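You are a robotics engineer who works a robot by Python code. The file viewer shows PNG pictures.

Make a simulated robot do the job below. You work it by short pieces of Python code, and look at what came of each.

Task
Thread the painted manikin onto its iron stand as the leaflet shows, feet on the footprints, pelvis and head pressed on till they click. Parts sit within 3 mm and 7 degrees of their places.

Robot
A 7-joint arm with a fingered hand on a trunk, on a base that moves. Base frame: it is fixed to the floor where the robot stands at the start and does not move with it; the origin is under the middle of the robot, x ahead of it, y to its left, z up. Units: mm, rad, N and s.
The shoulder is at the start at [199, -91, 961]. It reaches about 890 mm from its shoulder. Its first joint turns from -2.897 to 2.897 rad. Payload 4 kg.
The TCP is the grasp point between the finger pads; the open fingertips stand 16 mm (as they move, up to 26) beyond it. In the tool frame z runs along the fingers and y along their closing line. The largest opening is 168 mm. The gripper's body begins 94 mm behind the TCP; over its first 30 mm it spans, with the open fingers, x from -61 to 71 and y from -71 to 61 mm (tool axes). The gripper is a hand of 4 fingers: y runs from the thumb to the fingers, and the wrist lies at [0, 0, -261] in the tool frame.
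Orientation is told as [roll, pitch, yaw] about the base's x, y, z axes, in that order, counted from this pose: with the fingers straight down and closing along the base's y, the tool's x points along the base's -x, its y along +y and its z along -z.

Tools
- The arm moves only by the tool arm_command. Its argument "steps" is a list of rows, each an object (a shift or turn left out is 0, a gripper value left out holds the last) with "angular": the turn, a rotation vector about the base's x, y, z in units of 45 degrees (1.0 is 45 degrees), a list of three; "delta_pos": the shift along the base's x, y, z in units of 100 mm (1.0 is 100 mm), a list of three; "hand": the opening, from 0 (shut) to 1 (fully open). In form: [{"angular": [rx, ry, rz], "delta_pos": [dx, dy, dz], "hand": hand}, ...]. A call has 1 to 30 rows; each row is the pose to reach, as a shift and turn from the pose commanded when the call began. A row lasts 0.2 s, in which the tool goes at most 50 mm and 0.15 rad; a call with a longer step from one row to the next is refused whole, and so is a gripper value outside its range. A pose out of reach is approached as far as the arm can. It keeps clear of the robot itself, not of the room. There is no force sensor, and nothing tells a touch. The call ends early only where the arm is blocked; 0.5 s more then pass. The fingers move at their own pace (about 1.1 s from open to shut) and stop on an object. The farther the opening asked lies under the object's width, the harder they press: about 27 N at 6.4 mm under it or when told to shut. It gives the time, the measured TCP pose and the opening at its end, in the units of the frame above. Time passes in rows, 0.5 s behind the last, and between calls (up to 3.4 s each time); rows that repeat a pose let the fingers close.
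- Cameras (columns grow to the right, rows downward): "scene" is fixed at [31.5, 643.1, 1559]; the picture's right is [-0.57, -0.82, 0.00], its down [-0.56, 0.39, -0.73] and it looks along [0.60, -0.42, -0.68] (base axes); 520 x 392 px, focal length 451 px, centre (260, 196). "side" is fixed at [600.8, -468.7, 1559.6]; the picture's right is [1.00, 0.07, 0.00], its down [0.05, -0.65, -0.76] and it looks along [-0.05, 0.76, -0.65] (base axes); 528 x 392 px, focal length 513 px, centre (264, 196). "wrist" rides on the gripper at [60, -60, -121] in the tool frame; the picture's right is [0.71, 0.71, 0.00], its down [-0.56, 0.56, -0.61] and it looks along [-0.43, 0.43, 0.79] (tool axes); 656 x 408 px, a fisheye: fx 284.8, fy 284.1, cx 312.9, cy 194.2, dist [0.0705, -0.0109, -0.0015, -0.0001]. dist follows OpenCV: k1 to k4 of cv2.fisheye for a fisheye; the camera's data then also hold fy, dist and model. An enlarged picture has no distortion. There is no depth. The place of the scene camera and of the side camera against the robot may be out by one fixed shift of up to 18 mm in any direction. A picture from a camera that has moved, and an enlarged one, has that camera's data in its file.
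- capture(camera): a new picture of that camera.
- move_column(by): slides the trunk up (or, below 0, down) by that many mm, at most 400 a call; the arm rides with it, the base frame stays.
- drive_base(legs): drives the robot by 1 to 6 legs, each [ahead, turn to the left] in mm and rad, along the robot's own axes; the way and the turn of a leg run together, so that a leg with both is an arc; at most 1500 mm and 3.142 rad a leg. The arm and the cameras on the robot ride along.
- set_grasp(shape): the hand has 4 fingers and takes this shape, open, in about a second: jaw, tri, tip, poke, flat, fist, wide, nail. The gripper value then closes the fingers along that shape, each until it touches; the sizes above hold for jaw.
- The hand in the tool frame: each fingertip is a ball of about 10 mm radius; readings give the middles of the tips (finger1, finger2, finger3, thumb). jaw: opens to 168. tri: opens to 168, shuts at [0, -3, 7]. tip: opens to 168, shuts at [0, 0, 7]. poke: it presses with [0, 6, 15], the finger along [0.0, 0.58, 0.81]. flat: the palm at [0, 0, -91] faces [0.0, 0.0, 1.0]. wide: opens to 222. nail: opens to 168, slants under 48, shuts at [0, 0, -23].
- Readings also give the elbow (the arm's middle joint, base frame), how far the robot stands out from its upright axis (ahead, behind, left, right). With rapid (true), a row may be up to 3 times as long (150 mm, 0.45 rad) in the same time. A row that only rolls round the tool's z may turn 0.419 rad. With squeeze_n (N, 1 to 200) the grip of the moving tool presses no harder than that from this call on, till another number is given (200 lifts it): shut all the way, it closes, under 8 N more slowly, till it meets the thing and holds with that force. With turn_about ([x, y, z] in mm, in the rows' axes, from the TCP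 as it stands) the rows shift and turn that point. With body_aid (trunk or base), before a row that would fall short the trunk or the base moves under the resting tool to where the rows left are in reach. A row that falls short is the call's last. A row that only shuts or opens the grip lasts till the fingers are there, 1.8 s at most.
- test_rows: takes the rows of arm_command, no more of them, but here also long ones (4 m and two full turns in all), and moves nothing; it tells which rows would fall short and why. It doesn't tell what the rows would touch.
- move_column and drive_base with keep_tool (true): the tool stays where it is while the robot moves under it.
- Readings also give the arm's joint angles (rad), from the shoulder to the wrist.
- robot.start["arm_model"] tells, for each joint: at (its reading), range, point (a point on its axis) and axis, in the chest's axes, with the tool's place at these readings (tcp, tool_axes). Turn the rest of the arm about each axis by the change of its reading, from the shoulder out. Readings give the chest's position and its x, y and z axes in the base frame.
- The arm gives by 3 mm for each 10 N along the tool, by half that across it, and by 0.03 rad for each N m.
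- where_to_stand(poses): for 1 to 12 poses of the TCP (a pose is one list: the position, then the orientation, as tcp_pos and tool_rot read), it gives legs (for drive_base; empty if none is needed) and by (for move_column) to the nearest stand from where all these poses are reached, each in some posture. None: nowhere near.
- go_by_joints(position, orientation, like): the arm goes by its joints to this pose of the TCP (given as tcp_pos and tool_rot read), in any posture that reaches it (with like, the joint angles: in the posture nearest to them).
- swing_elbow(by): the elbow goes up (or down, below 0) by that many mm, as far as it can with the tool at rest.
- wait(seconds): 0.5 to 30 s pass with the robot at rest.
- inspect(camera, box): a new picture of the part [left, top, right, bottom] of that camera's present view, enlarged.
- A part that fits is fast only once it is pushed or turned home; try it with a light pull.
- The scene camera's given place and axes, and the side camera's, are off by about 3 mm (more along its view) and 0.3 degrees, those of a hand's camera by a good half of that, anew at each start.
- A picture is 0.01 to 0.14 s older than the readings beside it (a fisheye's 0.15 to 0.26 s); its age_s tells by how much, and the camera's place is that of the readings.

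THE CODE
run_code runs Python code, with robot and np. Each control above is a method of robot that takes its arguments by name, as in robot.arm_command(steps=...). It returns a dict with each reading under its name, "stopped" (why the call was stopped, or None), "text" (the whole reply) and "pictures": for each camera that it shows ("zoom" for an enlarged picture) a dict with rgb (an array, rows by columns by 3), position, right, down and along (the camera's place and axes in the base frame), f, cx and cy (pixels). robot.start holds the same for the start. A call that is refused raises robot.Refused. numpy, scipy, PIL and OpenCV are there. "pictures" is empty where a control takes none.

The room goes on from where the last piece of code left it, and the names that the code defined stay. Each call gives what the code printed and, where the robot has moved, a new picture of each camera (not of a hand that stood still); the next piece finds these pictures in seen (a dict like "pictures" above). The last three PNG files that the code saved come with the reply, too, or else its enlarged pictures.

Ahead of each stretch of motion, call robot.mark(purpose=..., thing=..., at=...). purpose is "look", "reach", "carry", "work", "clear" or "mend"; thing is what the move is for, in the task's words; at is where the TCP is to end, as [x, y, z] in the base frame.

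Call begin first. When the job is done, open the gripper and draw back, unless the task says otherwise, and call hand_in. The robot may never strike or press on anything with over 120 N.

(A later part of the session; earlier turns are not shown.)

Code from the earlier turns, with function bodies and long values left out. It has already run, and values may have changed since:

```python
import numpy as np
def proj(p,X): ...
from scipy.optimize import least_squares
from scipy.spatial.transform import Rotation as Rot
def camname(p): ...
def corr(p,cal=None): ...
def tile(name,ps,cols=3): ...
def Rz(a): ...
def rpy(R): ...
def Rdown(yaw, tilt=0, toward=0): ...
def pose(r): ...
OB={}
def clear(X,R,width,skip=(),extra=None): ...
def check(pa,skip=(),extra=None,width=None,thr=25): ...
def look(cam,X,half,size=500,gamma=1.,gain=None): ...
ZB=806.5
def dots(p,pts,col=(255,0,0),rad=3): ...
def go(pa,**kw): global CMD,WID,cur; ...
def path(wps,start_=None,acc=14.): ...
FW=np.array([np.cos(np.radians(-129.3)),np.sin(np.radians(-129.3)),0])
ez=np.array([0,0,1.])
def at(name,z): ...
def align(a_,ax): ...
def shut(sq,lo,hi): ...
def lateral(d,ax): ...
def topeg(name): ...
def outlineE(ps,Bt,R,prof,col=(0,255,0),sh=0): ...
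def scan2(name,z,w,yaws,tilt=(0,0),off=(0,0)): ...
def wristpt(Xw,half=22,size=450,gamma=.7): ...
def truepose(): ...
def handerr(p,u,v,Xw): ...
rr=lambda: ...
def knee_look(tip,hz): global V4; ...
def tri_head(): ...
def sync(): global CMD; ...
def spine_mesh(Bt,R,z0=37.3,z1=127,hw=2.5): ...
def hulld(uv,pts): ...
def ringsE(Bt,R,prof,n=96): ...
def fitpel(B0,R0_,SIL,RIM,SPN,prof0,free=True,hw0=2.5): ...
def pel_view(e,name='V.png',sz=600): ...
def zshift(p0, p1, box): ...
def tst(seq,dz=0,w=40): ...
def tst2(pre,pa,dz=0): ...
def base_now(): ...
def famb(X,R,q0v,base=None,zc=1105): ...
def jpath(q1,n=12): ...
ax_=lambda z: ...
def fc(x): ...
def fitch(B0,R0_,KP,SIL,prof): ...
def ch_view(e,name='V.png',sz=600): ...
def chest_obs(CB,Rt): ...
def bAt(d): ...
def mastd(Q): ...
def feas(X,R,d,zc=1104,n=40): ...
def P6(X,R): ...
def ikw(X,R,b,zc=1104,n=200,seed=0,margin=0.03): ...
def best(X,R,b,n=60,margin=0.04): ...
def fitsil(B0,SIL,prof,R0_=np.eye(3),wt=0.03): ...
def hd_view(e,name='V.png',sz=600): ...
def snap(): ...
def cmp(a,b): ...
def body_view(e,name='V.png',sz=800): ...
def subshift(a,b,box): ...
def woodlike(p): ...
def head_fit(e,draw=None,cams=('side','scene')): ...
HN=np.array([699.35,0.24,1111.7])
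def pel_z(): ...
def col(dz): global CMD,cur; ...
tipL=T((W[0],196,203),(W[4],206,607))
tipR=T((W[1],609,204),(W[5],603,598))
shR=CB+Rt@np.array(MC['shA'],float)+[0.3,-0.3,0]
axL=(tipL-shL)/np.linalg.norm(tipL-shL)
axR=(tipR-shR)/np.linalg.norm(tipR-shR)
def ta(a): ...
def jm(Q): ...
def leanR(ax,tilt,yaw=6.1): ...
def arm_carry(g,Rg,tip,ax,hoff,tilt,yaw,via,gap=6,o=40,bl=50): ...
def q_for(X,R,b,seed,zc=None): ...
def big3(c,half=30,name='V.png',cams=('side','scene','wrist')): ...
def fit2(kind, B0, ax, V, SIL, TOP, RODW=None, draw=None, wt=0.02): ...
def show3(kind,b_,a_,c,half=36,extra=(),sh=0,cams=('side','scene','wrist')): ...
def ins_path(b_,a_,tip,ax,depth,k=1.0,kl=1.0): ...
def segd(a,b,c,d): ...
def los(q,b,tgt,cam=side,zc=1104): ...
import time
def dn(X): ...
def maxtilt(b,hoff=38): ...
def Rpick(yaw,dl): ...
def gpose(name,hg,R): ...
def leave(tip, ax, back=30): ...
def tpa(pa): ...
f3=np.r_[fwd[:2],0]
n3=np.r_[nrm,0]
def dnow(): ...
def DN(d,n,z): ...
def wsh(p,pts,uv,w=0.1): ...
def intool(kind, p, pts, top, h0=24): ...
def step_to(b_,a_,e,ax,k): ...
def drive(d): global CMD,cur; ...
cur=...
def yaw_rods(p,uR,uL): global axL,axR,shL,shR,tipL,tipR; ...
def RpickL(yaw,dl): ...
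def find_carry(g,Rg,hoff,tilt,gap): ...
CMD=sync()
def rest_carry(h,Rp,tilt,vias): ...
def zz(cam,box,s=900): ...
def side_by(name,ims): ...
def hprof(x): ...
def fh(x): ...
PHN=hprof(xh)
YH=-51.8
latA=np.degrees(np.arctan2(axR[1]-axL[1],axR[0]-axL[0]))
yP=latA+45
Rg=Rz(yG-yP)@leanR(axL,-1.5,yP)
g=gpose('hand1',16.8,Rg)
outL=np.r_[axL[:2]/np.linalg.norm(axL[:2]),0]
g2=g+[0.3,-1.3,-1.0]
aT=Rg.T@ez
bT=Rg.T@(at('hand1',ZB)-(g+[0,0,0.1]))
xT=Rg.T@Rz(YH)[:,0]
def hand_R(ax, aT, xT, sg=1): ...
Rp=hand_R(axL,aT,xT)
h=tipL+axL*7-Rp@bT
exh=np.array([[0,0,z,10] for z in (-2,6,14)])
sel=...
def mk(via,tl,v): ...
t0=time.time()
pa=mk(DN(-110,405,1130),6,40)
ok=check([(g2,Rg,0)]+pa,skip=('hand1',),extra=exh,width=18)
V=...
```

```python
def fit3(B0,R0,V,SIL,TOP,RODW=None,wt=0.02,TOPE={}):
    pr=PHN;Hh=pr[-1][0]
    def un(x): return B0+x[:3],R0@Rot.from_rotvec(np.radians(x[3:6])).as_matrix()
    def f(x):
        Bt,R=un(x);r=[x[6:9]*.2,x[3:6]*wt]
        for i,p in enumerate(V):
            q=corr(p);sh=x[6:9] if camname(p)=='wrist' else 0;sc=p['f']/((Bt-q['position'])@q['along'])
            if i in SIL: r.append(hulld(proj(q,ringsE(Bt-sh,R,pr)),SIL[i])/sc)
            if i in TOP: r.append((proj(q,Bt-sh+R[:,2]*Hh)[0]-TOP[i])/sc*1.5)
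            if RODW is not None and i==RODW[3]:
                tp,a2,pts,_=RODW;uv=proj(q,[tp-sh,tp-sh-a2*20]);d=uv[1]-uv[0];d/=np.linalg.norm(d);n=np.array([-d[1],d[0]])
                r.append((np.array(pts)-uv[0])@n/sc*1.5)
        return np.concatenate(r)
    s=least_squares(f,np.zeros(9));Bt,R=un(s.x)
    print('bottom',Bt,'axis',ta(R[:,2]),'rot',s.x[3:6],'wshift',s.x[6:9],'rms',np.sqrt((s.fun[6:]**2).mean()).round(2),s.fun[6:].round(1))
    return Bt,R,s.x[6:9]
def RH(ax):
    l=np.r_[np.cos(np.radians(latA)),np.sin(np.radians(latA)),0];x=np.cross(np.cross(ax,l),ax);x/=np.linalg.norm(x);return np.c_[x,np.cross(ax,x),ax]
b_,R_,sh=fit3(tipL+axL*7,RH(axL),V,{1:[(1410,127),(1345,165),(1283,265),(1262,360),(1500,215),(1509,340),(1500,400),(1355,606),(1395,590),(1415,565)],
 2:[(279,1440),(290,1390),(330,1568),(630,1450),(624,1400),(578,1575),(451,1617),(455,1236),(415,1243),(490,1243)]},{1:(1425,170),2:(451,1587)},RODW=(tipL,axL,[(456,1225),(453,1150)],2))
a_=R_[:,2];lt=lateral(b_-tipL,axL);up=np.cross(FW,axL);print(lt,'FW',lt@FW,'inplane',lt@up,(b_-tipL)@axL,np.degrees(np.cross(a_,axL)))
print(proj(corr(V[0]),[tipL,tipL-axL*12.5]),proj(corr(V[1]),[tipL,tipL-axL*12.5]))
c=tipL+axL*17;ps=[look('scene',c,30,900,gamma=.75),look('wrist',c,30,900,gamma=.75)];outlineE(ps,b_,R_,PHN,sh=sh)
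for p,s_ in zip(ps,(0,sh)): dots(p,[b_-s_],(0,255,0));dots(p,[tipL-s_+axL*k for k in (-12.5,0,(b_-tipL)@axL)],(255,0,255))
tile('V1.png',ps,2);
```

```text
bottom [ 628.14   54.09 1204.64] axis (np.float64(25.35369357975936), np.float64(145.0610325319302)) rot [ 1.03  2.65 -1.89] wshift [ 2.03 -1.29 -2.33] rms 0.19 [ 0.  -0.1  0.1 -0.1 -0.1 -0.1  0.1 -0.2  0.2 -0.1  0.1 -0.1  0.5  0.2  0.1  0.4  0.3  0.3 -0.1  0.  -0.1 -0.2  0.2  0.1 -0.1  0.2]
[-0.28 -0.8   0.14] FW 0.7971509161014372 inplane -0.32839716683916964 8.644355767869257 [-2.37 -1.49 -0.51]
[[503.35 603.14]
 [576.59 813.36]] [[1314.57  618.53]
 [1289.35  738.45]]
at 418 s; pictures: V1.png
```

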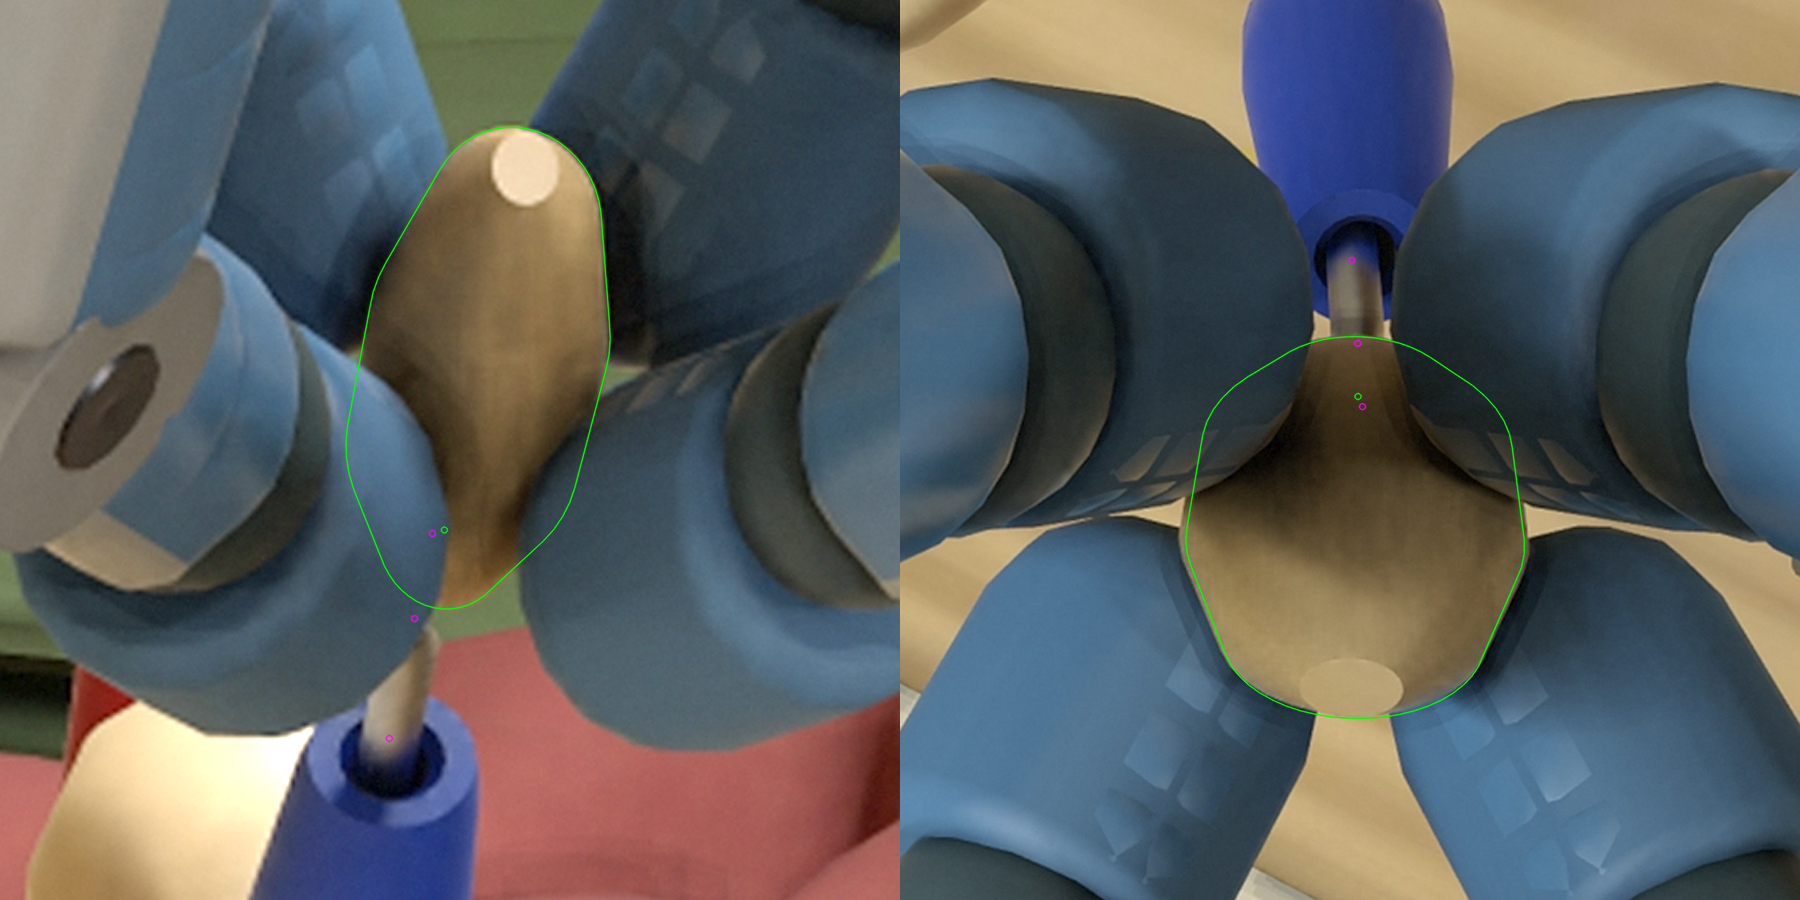

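```python
Xa,Ra,_=step_to(b_,a_,tipL+axL*2.5+lt*.15,axL,.3);Xb,Rb,_=step_to(b_,a_,tipL-axL*4+lt*.15,axL,.6);Xc,Rc_,a2=step_to(b_,a_,tipL-axL*11+lt*.15,axL,.8)
pa=path([(Xa,Ra,0,1,5),(Xb,Rb,0,0,3.5),(Xc,Rc_,0,0,4)],acc=6);print(len(pa),tpa(pa))
if tpa(pa).startswith('every'):
    robot.mark(purpose='carry',thing='wooden hand',at=list(map(float,Xc)))
    go(pa);print(pel_z());e2=tipL-axL*11;R2=align(a_,a2)@R_
    c=e2+axL*8;ps=[look('side',c-axL*6,26,620,gamma=.75),look('scene',c,30,620,gamma=.75),look('wrist',c,30,620,gamma=.75)];outlineE(ps,e2,R2,PHN,sh=sh);V=tile('V.png',ps,3)
```

```text
6 every row is in reach
t 419.6 tcp [ 626.7   57.  1205.8] err [-0.76  0.07 -0.55] [ 0.05 -0.09  0.02] w 17.4 [[16.5, -0.3, 5.4], [0.8, 17.8, 6.2], [-17.0, 0.4, 5.8], [0.2, -17.8, 5.6]] q [0.04, -1.283, 0.552, 0.623, -1.306, 2.012, -0.115] zc 1108.1
(0.12, -0.25)
at 420 s; pictures: scene, wrist, side, V.png
```

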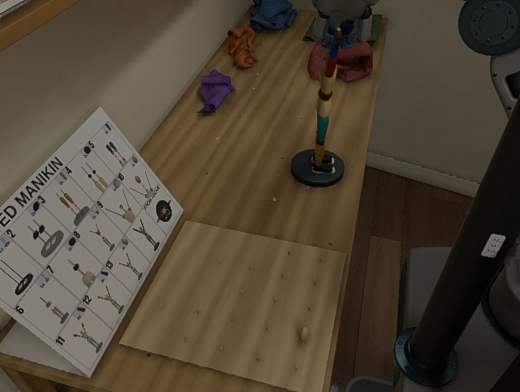

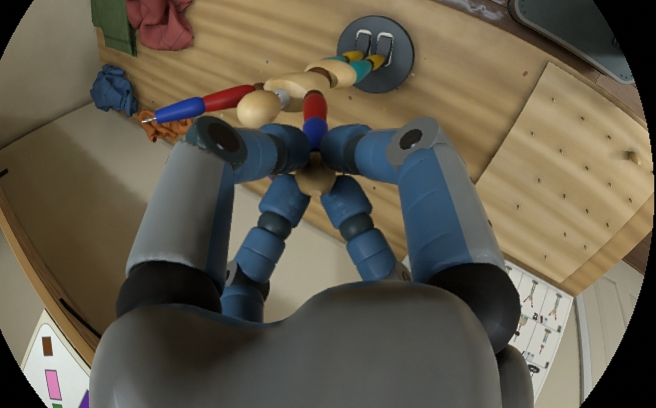

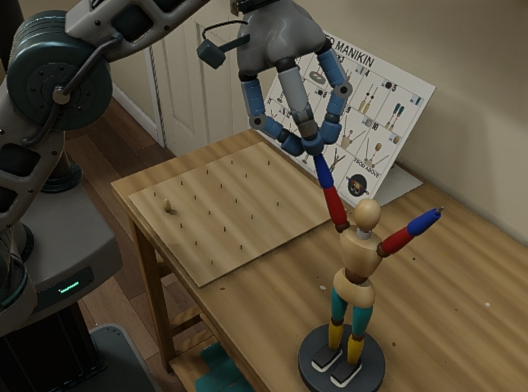

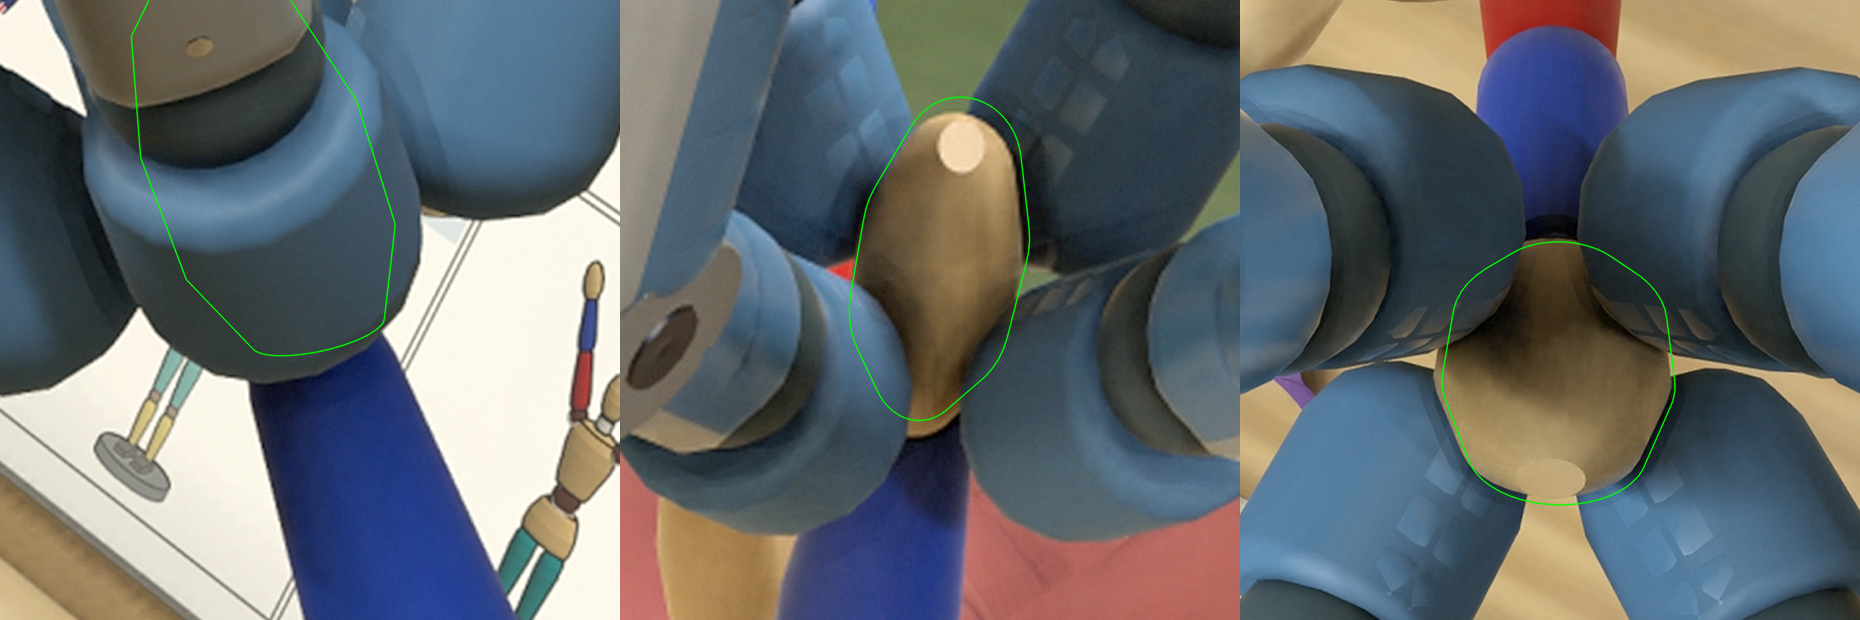

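```python
robot.mark(purpose='clear',thing='wooden hand',at=list(map(float,CMD[0])))
go([(CMD[0],CMD[1],36)])
print(pel_z());OB['handL']=[(tipL-axL*5,tipL+axL*12,10.5)]
c=e2+axL*8;ps=[look('side',c-axL*6,30,620,gamma=.75),look('scene',c,30,620,gamma=.75),look('wrist',c,30,620,gamma=.75)];V=tile('V.png',ps,3)
```

```text
t 420.7 tcp [ 626.5   57.  1206. ] err [-0.96  0.07 -0.35] [ 0.05 -0.09  0.02] w 36.0 [[27.6, 0.2, 6.0], [0.7, 27.4, 5.9], [-27.3, -0.5, 7.3], [0.0, -27.8, 6.8]] q [0.04, -1.281, 0.552, 0.623, -1.302, 2.012, -0.119] zc 1108.1
(0.12, -0.25)
at 421 s; pictures: scene, wrist, side, V.png
```

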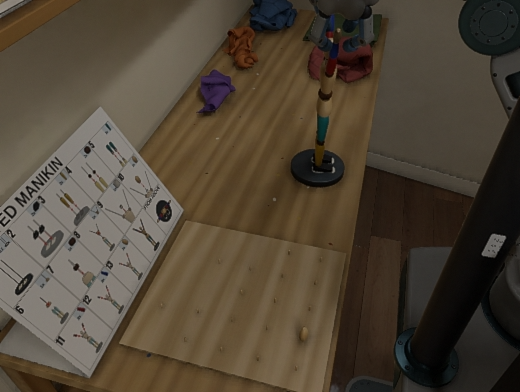

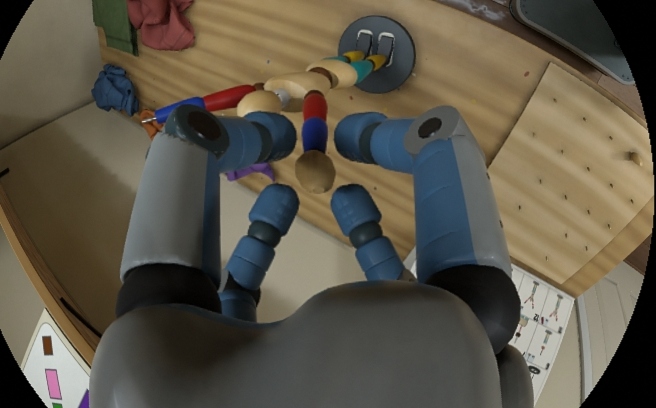

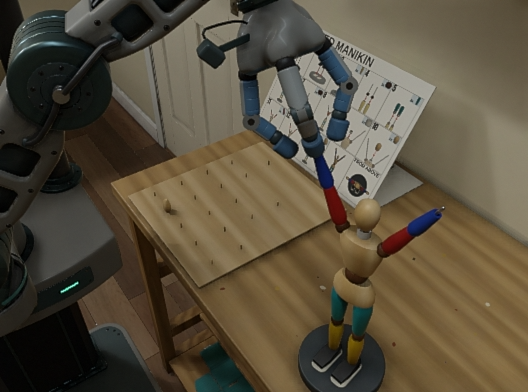

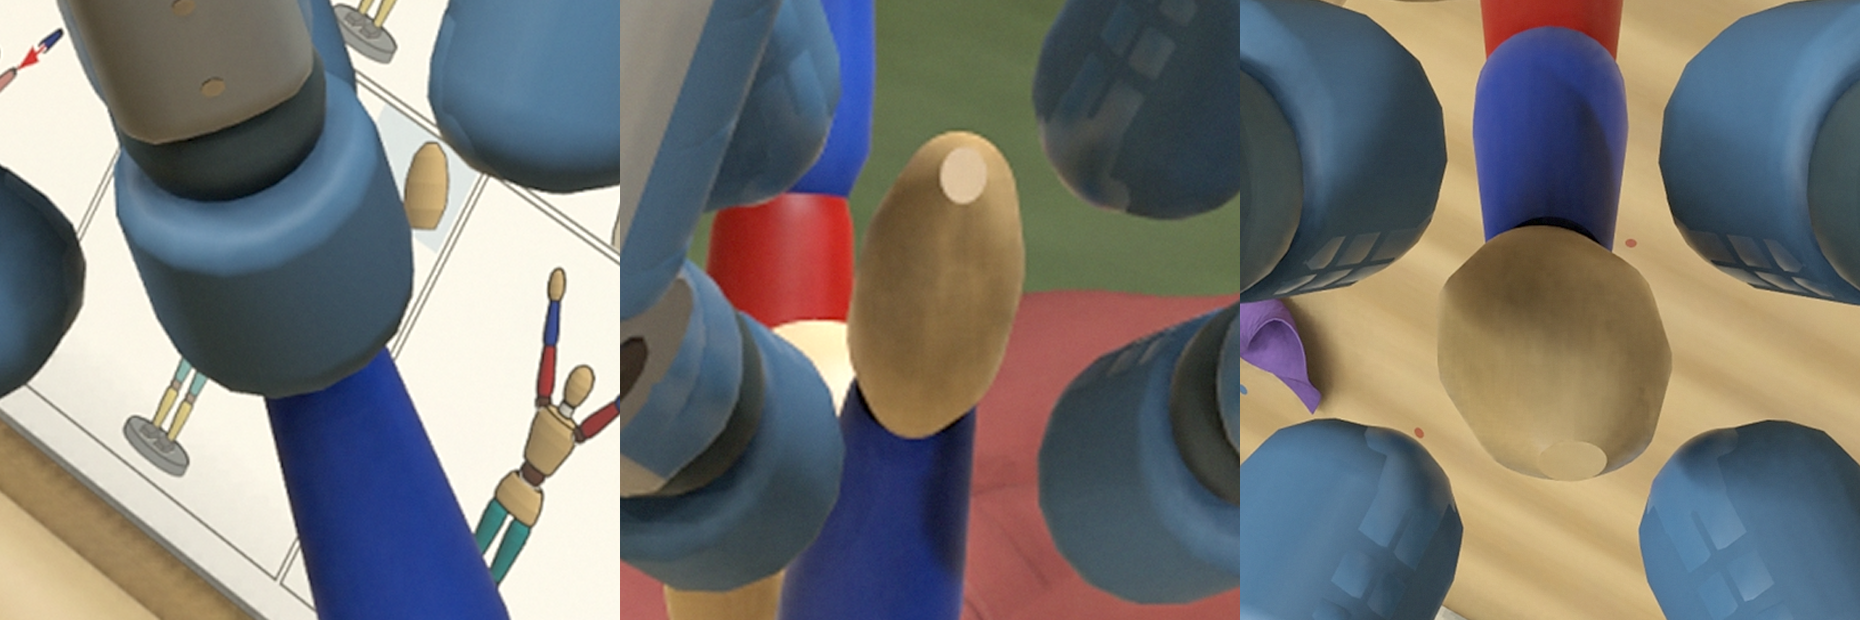

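```python
yPR=latA-45;yG=YH-45
Rg=Rz(yG-yPR)@leanR(axR,-4.5,yPR);g=gpose('hand2',17.2,Rg)
X1=leave(tipL,axL,43)
sel=None
for via,tl in (([450,230,1060],5),([470,260,1080],5),([420,250,1060],0),([480,240,1120],6)):
    pa=path([(X1,leanR(axL,24.5,yP),42,6,13),(X1+outL*45+[0,0,0],leanR(axL,17,-2),38,25,30),(via,leanR(axL,tl,-62),32,60,45),(g+[0,0,65],Rg,32,30,45),(g,Rg,32,0,14)],acc=11)
    t_=tpa(pa[:30]);print(via,len(pa),t_)
    if t_.startswith('every') and len(pa)<=30: sel=pa;break
if sel: check(pa);print([np.round(dn(p[0])) for p in pa[:8]])
```

```text
[450, 230, 1060] 27 would fall short: row 20, 21, 22, 23, 24, 25, 26, 27 (row 20: joint 2, 5 at its end (1 is at the shoulder); short by 32.0 mm and 0.087 rad; another po
[470, 260, 1080] 27 would fall short: row 21, 22, 23, 24, 25, 26, 27 (row 21: joint 2, 5 at its end (1 is at the shoulder); short by 12.0 mm and 0.035 rad; another postur
[420, 250, 1060] 27 would fall short: row 20, 21, 22, 23, 24, 25, 26, 27 (row 20: joint 2, 5 at its end (1 is at the shoulder); short by 41.0 mm and 0.122 rad; another po
[480, 240, 1120] 28 would fall short: row 22, 23, 24, 25, 26, 27, 28 (row 22: joint 2, 5 at its end (1 is at the shoulder); short by 24.0 mm and 0.052 rad; another postur
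at 421 s; pictures: scene, wrist, side
```

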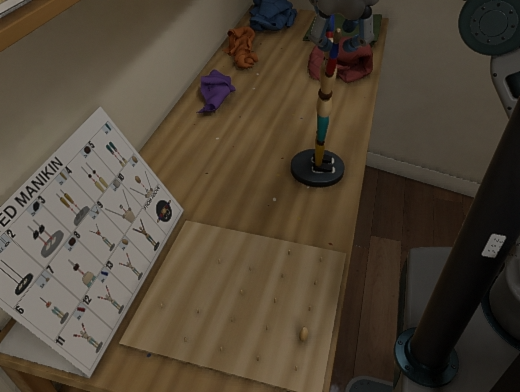

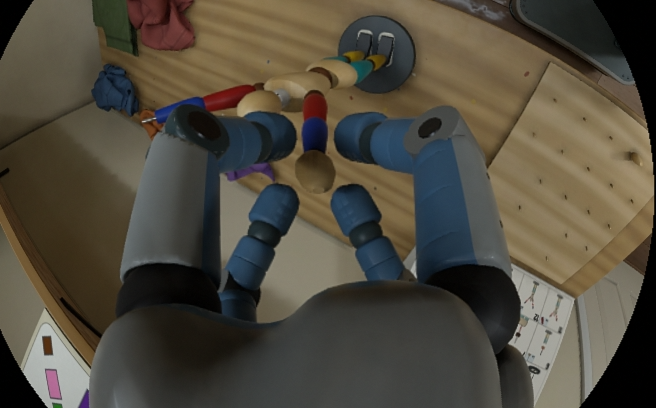

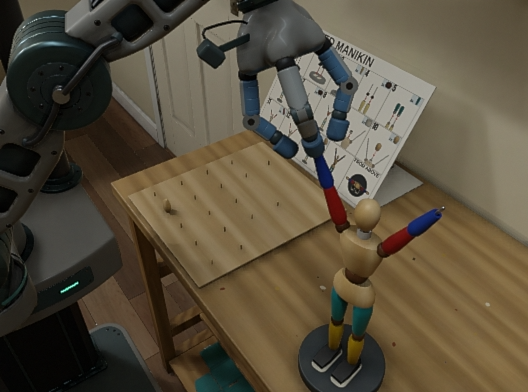

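```python
def mk2(via,Rv):
    return path([(X1,leanR(axL,24.5,yP),42,6,13),(X1+outL*45,leanR(axL,17,-2),38,25,30),(via,Rv,32,60,45),(g+[0,0,65],Rg,32,30,45),(g,Rg,32,0,14)],acc=11)
t0=time.time();good=[]
for d_,n_,z_ in ((-120,380,1100),(-180,350,1180),(-60,330,1150),(-200,420,1120)):
    for tl,tw in ((0,0),(4,-39),(8,-39),(6,50),(6,-130)):
        via=DN(d_,n_,z_);pa=mk2(via,Rdown(-62,tl,tw));t_=tpa(pa[:30]);print(d_,n_,z_,tl,tw,len(pa),t_[:24],t_[t_.find('('):][:75])
        if t_.startswith('every'): good.append((d_,n_,z_,tl,tw))
print(time.time()-t0)
```

```text
-120 380 1100 0 0 27 would fall short: row 21 (row 21: joint 2, 5 at its end (1 is at the shoulder); short by 32.0 mm and
-120 380 1100 4 -39 28 every row is in reach h
-120 380 1100 8 -39 28 would fall short: row 19 (row 19: joint 2, 5 at its end (1 is at the shoulder); short by 16.0 mm and
-120 380 1100 6 50 27 every row is in reach h
-120 380 1100 6 -130 28 would fall short: row 21 (row 21: joint 2, 5 at its end (1 is at the shoulder); short by 42.0 mm and
-180 350 1180 0 0 28 would fall short: row 22 (row 22: joint 2, 5 at its end (1 is at the shoulder); short by 36.0 mm and
-180 350 1180 4 -39 28 would fall short: row 19 (row 19: joint 2, 5 at its end (1 is at the shoulder); short by 12.0 mm and
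-180 350 1180 8 -39 29 would fall short: row 20 (row 20: joint 2, 5 at its end (1 is at the shoulder); short by 29.0 mm and
-180 350 1180 6 50 28 every row is in reach h
-180 350 1180 6 -130 28 would fall short: row 21 (row 21: the arm would meet the robot's body; short by 22.0 mm and 0.052 ra
-60 330 1150 0 0 29 would fall short: row 21 (row 21: joint 2, 5 at its end (1 is at the shoulder); short by 20.0 mm and
-60 330 1150 4 -39 29 would fall short: row 19 (row 19: joint 2, 5 at its end (1 is at the shoulder); short by 13.0 mm and
-60 330 1150 8 -39 29 would fall short: row 19 (row 19: joint 2, 5 at its end (1 is at the shoulder); short by 11.0 mm and
-60 330 1150 6 50 29 would fall short: row 22 (row 22: joint 2, 5 at its end (1 is at the shoulder); short by 22.0 mm and
-60 330 1150 6 -130 29 every row is in reach h
-200 420 1120 0 0 27 would fall short: row 22 (row 22: joint 2, 5 at its end (1 is at the shoulder); short by 20.0 mm and
-200 420 1120 4 -39 27 would fall short: row 19 (row 19: joint 2, 5 at its end (1 is at the shoulder); short by 5.0 mm and 
-200 420 1120 8 -39 28 would fall short: row 20 (row 20: joint 2, 5 at its end (1 is at the shoulder); short by 20.0 mm and
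-200 420 1120 6 50 27 every row is in reach h
-200 420 1120 6 -130 27 would fall short: row 21 (row 21: joint 2, 5 at its end (1 is at the shoulder); short by 9.0 mm and 
9.747613191604614
at 421 s; pictures: scene, wrist, side
```

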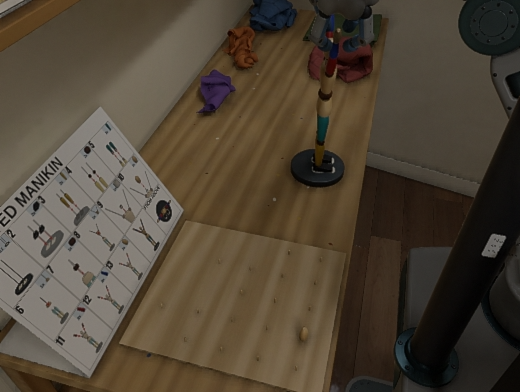

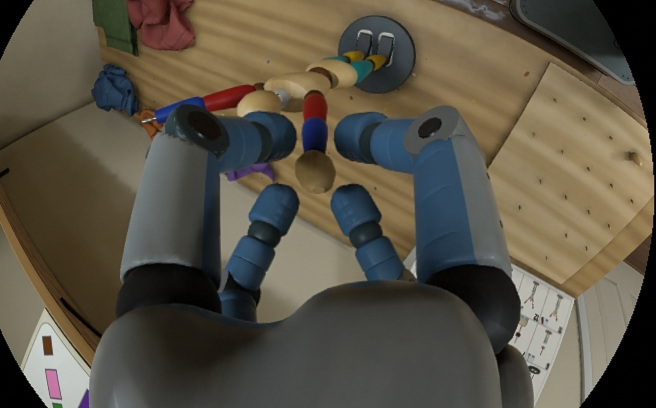

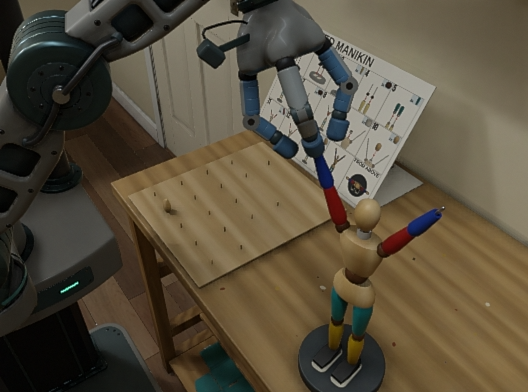

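```python
pa=mk2(DN(-130,385,1105),Rdown(-62,6,50))
if not tpa(pa).startswith('every'): pa=mk2(DN(-120,380,1100),Rdown(-62,6,50))
if check(pa):
    robot.mark(purpose='reach',thing='wooden hand',at=list(map(float,g)))
    go(pa);print(pel_z(),'out of reach' in cur['text'])
    ps=[look('wrist',at('hand2',ZB+16),30,900,gamma=.85),look('scene',(tipR+shR)/2+[0,0,10],60,900,gamma=.8),look('side',tipL-axL*5,32,900,gamma=.8),look('scene',tipL-axL*0,28,900,gamma=.8)]
    dots(ps[1],[tipR,tipL],(255,0,255))
    V=tile('V.png',ps,2)
```

```text
27 rows; clearances {'board': (np.float64(3.1), 26), 'p_knee2': (np.float64(5.8), 26), 'hand2': (np.float64(6.5), 25), 'handL': (np.float64(6.7), 0), 'blueL': (np.float64(15.5), 0), 'arms': (np.float64(16.7), 0)}
every row is in reach
t 426.7 tcp [340.2 340.7 830.7] err [-0.44  0.66  0.02] [-0.04 -0.14  0.01] w 31.7 [[26.1, 0.8, 6.6], [-0.2, 26.3, 7.2], [-24.3, 0.1, 7.2], [-0.8, -25.9, 6.7]] q [-0.216, -2.037, 0.667, 1.805, 0.08, 0.721, 1.433] zc 1108.1
(0.18, -0.35) False
at 427 s; pictures: scene, wrist, side, V.png
```

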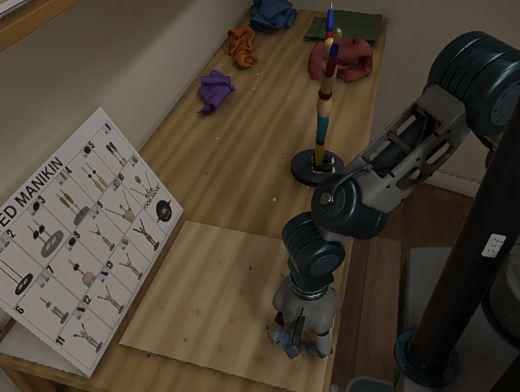

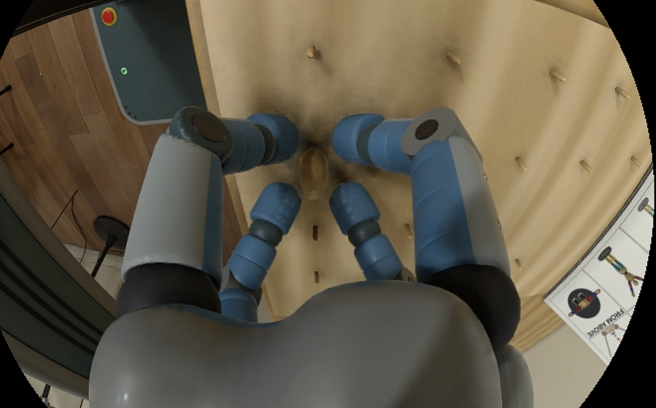

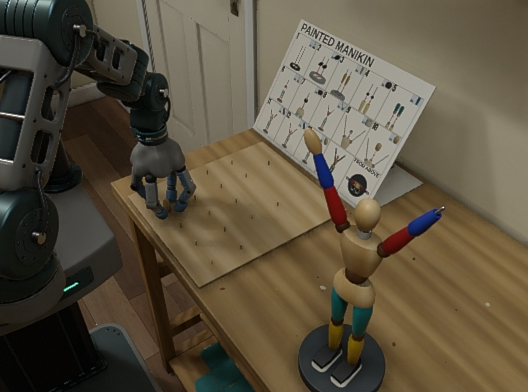

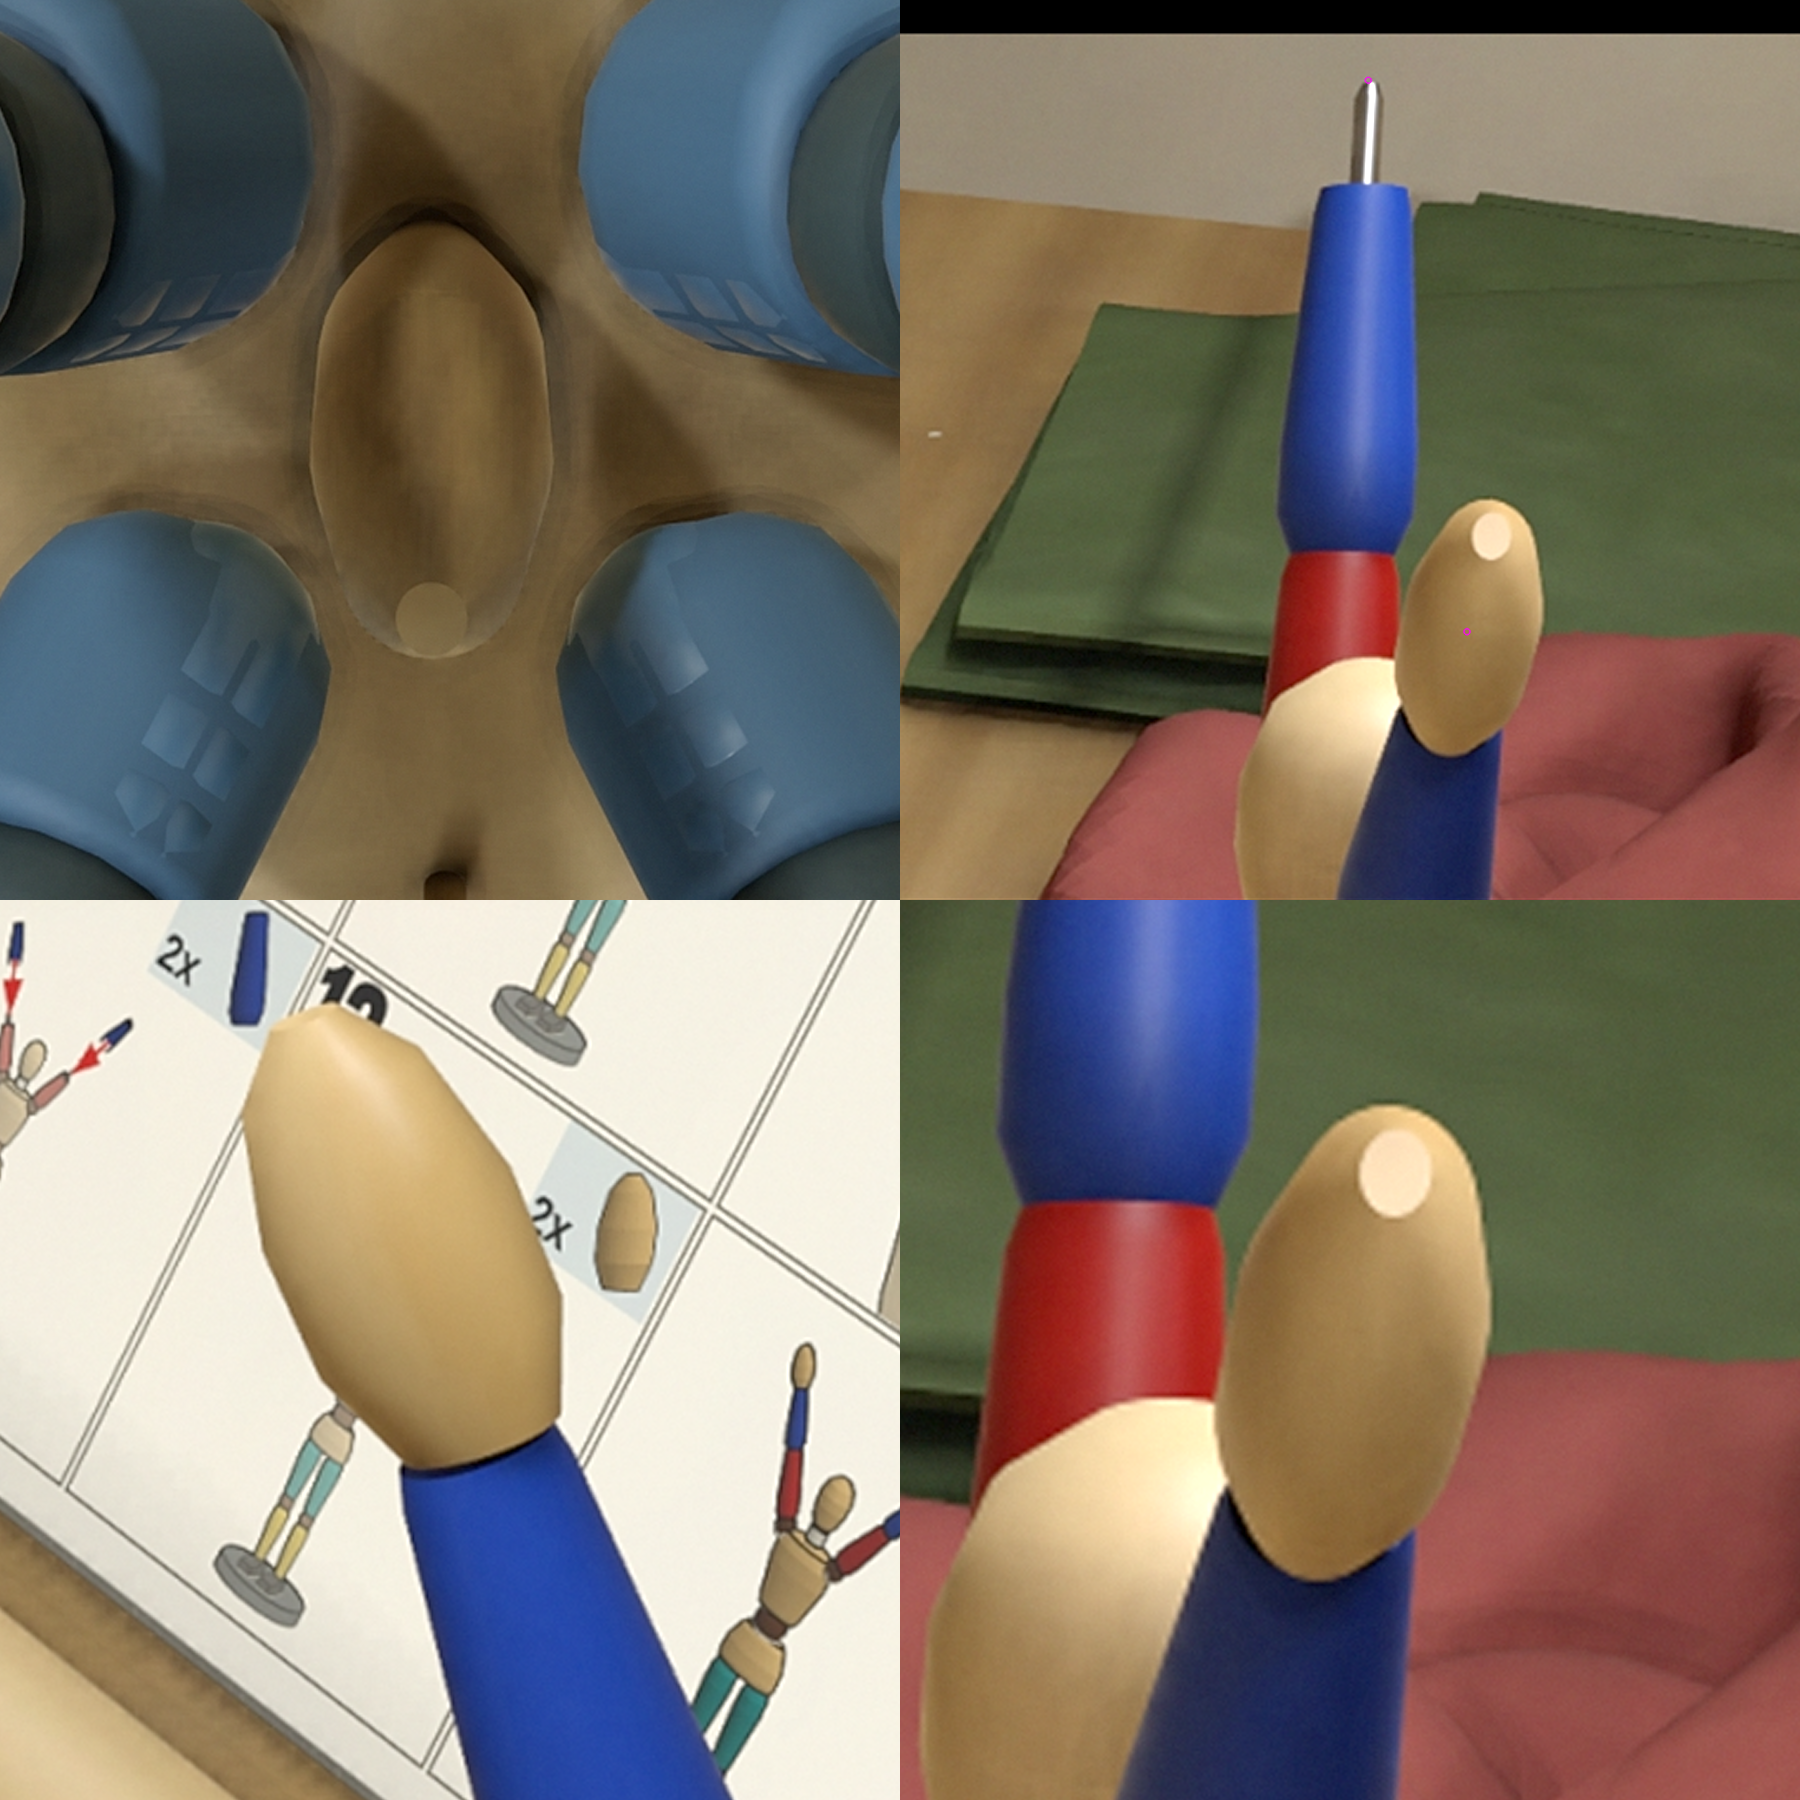

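```python
bL,RL_,_=fit3(tipL-axL*12.5,RH(axL),V,{2:[(270,1028),(332,1002),(418,1045),(510,1165),(561,1295),(560,1412),(410,1465),(322,1380),(263,1245),(244,1112),(470,1462),(520,1440)],
3:[(1393,1104),(1325,1135),(1250,1250),(1228,1340),(1216,1420),(1228,1485),(1260,1550),(1315,1580),(1370,1560),(1430,1505),(1470,1420),(1491,1300),(1472,1160)]},{3:(1395,1173)})
print(lateral(bL-tipL,axL),(bL-tipL)@axL,np.degrees(np.arccos(RL_[:,2]@axL)))
head_fit(HN)
cp=DN(dnow()-130,315,1236);
for ct in (-3,0,3):
  for vz in (150,200):
    Rcp=leanR(axR,ct,yPR)
    p1=path([(g+[0,0,18],Rg,0,0,10),(g+[0,0,vz]-n3*5,Rg,0,60,42),(cp,Rcp,0,0,42)],start_=(g,Rg,0),acc=10);print(ct,vz,len(p1),tpa(p1))
```

```text
bottom [ 636.24   49.2  1185.89] axis (np.float64(33.536234488105535), np.float64(142.6566441898678)) rot [ 0.31 -5.57 -3.51] wshift [-0. -0.  0.] rms 0.25 [-0.1  0.2  0.2  0.4  0.3  0.2 -0.2 -0.1 -0.2 -0.4 -0.2 -0.4 -0.1 -0.2 -0.4 -0.3 -0.3 -0.1  0.4  0.3  0.3 -0.   0.3  0.   0.3  0.  -0.3]
[ 0.02  0.29 -0.08] -12.325316992388215 5.582057177038449
head bottom [ 699.53    0.09 1111.22] n [70, 63] mad 0.1
-3 150 17 would fall short: row 13, 14, 15, 16, 17 (row 13: the arm would meet the robot's body; short by 40.0 mm and 0.035 rad; another posture of the arm reac
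-3 200 17 would fall short: row 13, 14, 15, 16, 17 (row 13: the arm can't take that pose from this posture; short by 40.0 mm and 0.035 rad; another posture of t
0 150 17 would fall short: row 13, 14, 15, 16, 17 (row 13: the arm can't take that pose from this posture; short by 28.0 mm and 0.017 rad; another posture of t
0 200 17 would fall short: row 13, 14, 15, 16, 17 (row 13: the arm would meet the robot's body; short by 35.0 mm and 0.035 rad; another posture of the arm reac
3 150 17 every row is in reach
3 200 17 every row is in reach
at 427 s; pictures: scene, wrist, side, 1643_zoom.png, 1644_zoom.png
```

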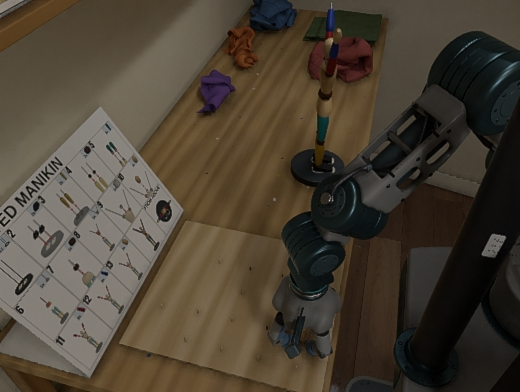

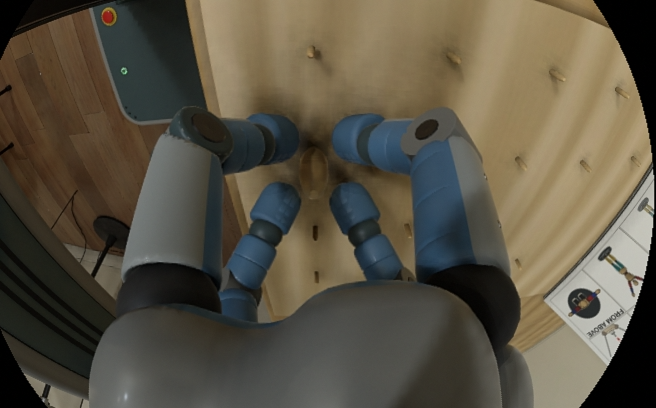

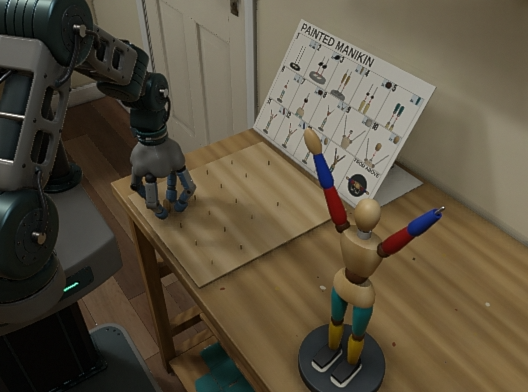

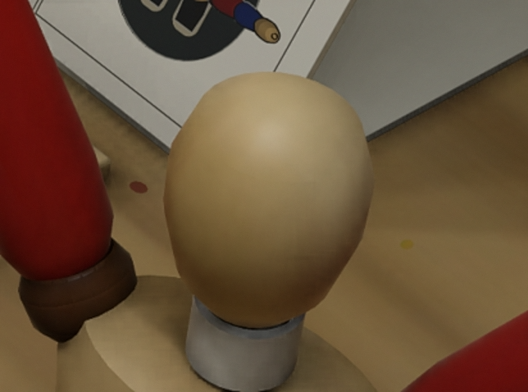

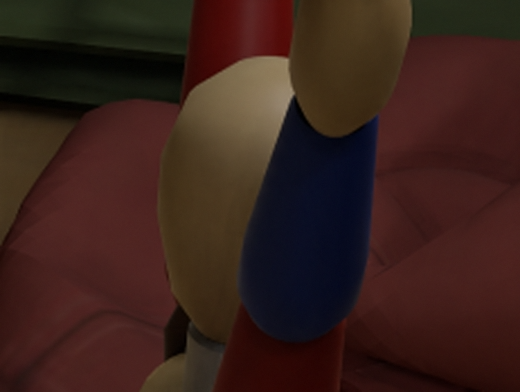

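```python
shift=f3*(495-dnow())
aT=Rg.T@ez;bT=Rg.T@(at('hand2',ZB)-g);xT=Rg.T@Rz(YH)[:,0]
Rh=leanR(axR,24.5,yPR);hR=tipR+axR*7-Rh@bT
for cn,cd,ct,tw in ((320,-130,3,-39),(320,-130,6,-39),(320,-100,3,-39),(325,-130,5,20),(325,-100,6,50),(325,-130,6,50),(320,-80,0,0),(325,-130,8,-20)):
    cp=DN(dnow()+cd,cn,1236);Rcp=Rdown(yPR,ct,tw)
    p1=path([(g+[0,0,18],Rg,0,0,10),(g+[0,0,170],Rg,0,60,42),(cp,Rcp,0,0,42)],start_=(g,Rg,0),acc=10)
    p2=path([(hR-shift+FW*45+[0,0,7],leanR(axR,15.5,yPR),0,20,30),(hR-shift+[0,0,3],Rh,0,3,14),(hR-shift,Rh,0,0,7)],start_=(cp,Rcp,0),acc=10)
    print(cn,cd,ct,tw,len(p1),len(p2),tpa((p1+p2)[:30]))
```

```text
320 -130 3 -39 17 9 every row is in reach
320 -130 6 -39 17 9 would fall short: row 13, 14, 15, 16, 17, 18, 19, 20, 21, 22, 23, 24, 25, 26 (row 13: the arm can't take that pose from this posture; short by 19.0 mm
320 -100 3 -39 17 9 every row is in reach
325 -130 5 20 17 9 would fall short: row 13, 14, 15, 16, 17, 18, 19, 20, 21, 22, 23, 24, 25, 26 (row 13: the arm can't take that pose from this posture; short by 36.0 mm
325 -100 6 50 17 10 every row is in reach
325 -130 6 50 17 10 every row is in reach
320 -80 0 0 17 10 would fall short: row 13, 14, 15, 16, 17, 18, 19, 20, 21, 22 (row 13: the arm can't take that pose from this posture; short by 26.0 mm and 0.035 rad; 
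325 -130 8 -20 17 9 would fall short: row 13, 14, 15, 16, 17, 18, 19, 20, 21, 22, 23, 24, 25, 26 (row 13: the arm can't take that pose from this posture; short by 27.0 mm
at 427 s; pictures: scene, wrist, side
```

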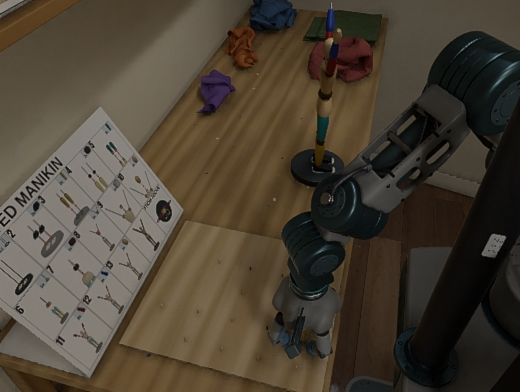

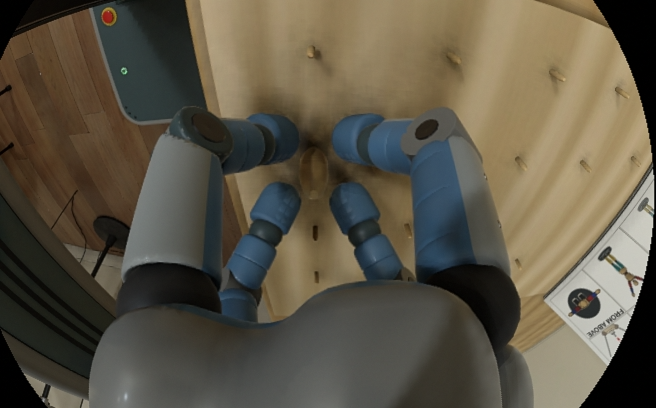

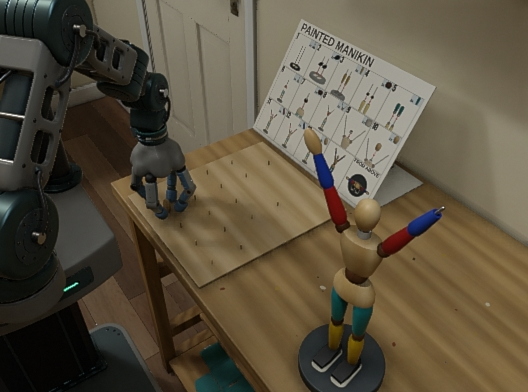

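```python
OB['handL']=[(bL+RL_[:,2]*8,bL+RL_[:,2]*25,10.5)]
cp=DN(dnow()-110,322,1237);Rcp=Rdown(yPR,6,50)
p1=path([(g+[0,0,18],Rg,0,0,10),(g+[0,0,170],Rg,0,60,42),(cp,Rcp,0,0,42)],start_=(g,Rg,0),acc=10)
m={}
for s_ in np.arange(0,740,10):
    for k,v in clear(cp+f3*s_,Rcp,18,extra=exh).items(): m[k]=min(m.get(k,1e9),v)
print('drive clearances',{k:round(v) for k,v in m.items() if v<60});t_=tpa(p1);print(t_)
if t_.startswith('every') and min(m.values())>20 and shut(2,12,24):
    print('rr',rr());topeg('hand2')
    robot.mark(purpose='carry',thing='wooden hand',at=list(map(float,hR)))
    go(p1);print(rr(),'out of reach' in cur['text'])
    if not cur['stopped'] and 15<rr()<20 and np.linalg.norm(np.array(cur['tcp_pos'])-cp)<6:
        drive(490);print(pel_z())
        X,R=pose(cur)
        ps=[look('scene',(tipR+shR)/2+[0,0,10],60,620,gamma=.8),look('wrist',tipR-axR*15,35,620,gamma=.8),look('wrist',X-[0,0,7],30,620,gamma=.75)]
        for p in ps[:2]: dots(p,[tipR,tipR-axR*12.5],(255,0,255))
        V=tile('V.png',ps,3)
```

```text
drive clearances {'arms': 51, 'blueL': 49, 'handL': 34}
every row is in reach
t 428.1 tcp [340.2 340.7 830.8] err [-0.44  0.66  0.12] [-0.04 -0.14  0.01] w 14.4 [[16.7, -0.2, 6.8], [0.1, 17.8, 6.8], [-17.0, 0.0, 7.9], [-0.2, -15.7, 5.5]] q [-0.216, -2.037, 0.667, 1.805, 0.08, 0.721, 1.433] zc 1108.1
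rr 16.8006880730463
t 432.0 tcp [ 256.   405.7 1237.8] err [1.54 0.76 0.8 ] [-0.05  0.07 -0.02] w 14.9 [[16.7, -0.2, 6.8], [0.1, 17.8, 6.8], [-16.8, 0.6, 6.0], [-0.2, -15.7, 5.5]] q [-1.007, -1.496, 0.171, 1.033, 0.164, 2.023, 1.34] zc 1106.3
16.753365790882867 False
None [525.0, -433.5, -0.891] (np.float64(476.0), np.float64(8.0)) [-1.007, -1.497, 0.171, 1.033, 0.162, 2.023, 1.342] 435.9
sync: book [ 254.46  404.94 1237.  ] true [ 705.94 -150.66 1238.31] read [ 706.5 -148.9 1236.4]
(-0.0, -0.05)
at 436 s; pictures: scene, wrist, side, V.png
```

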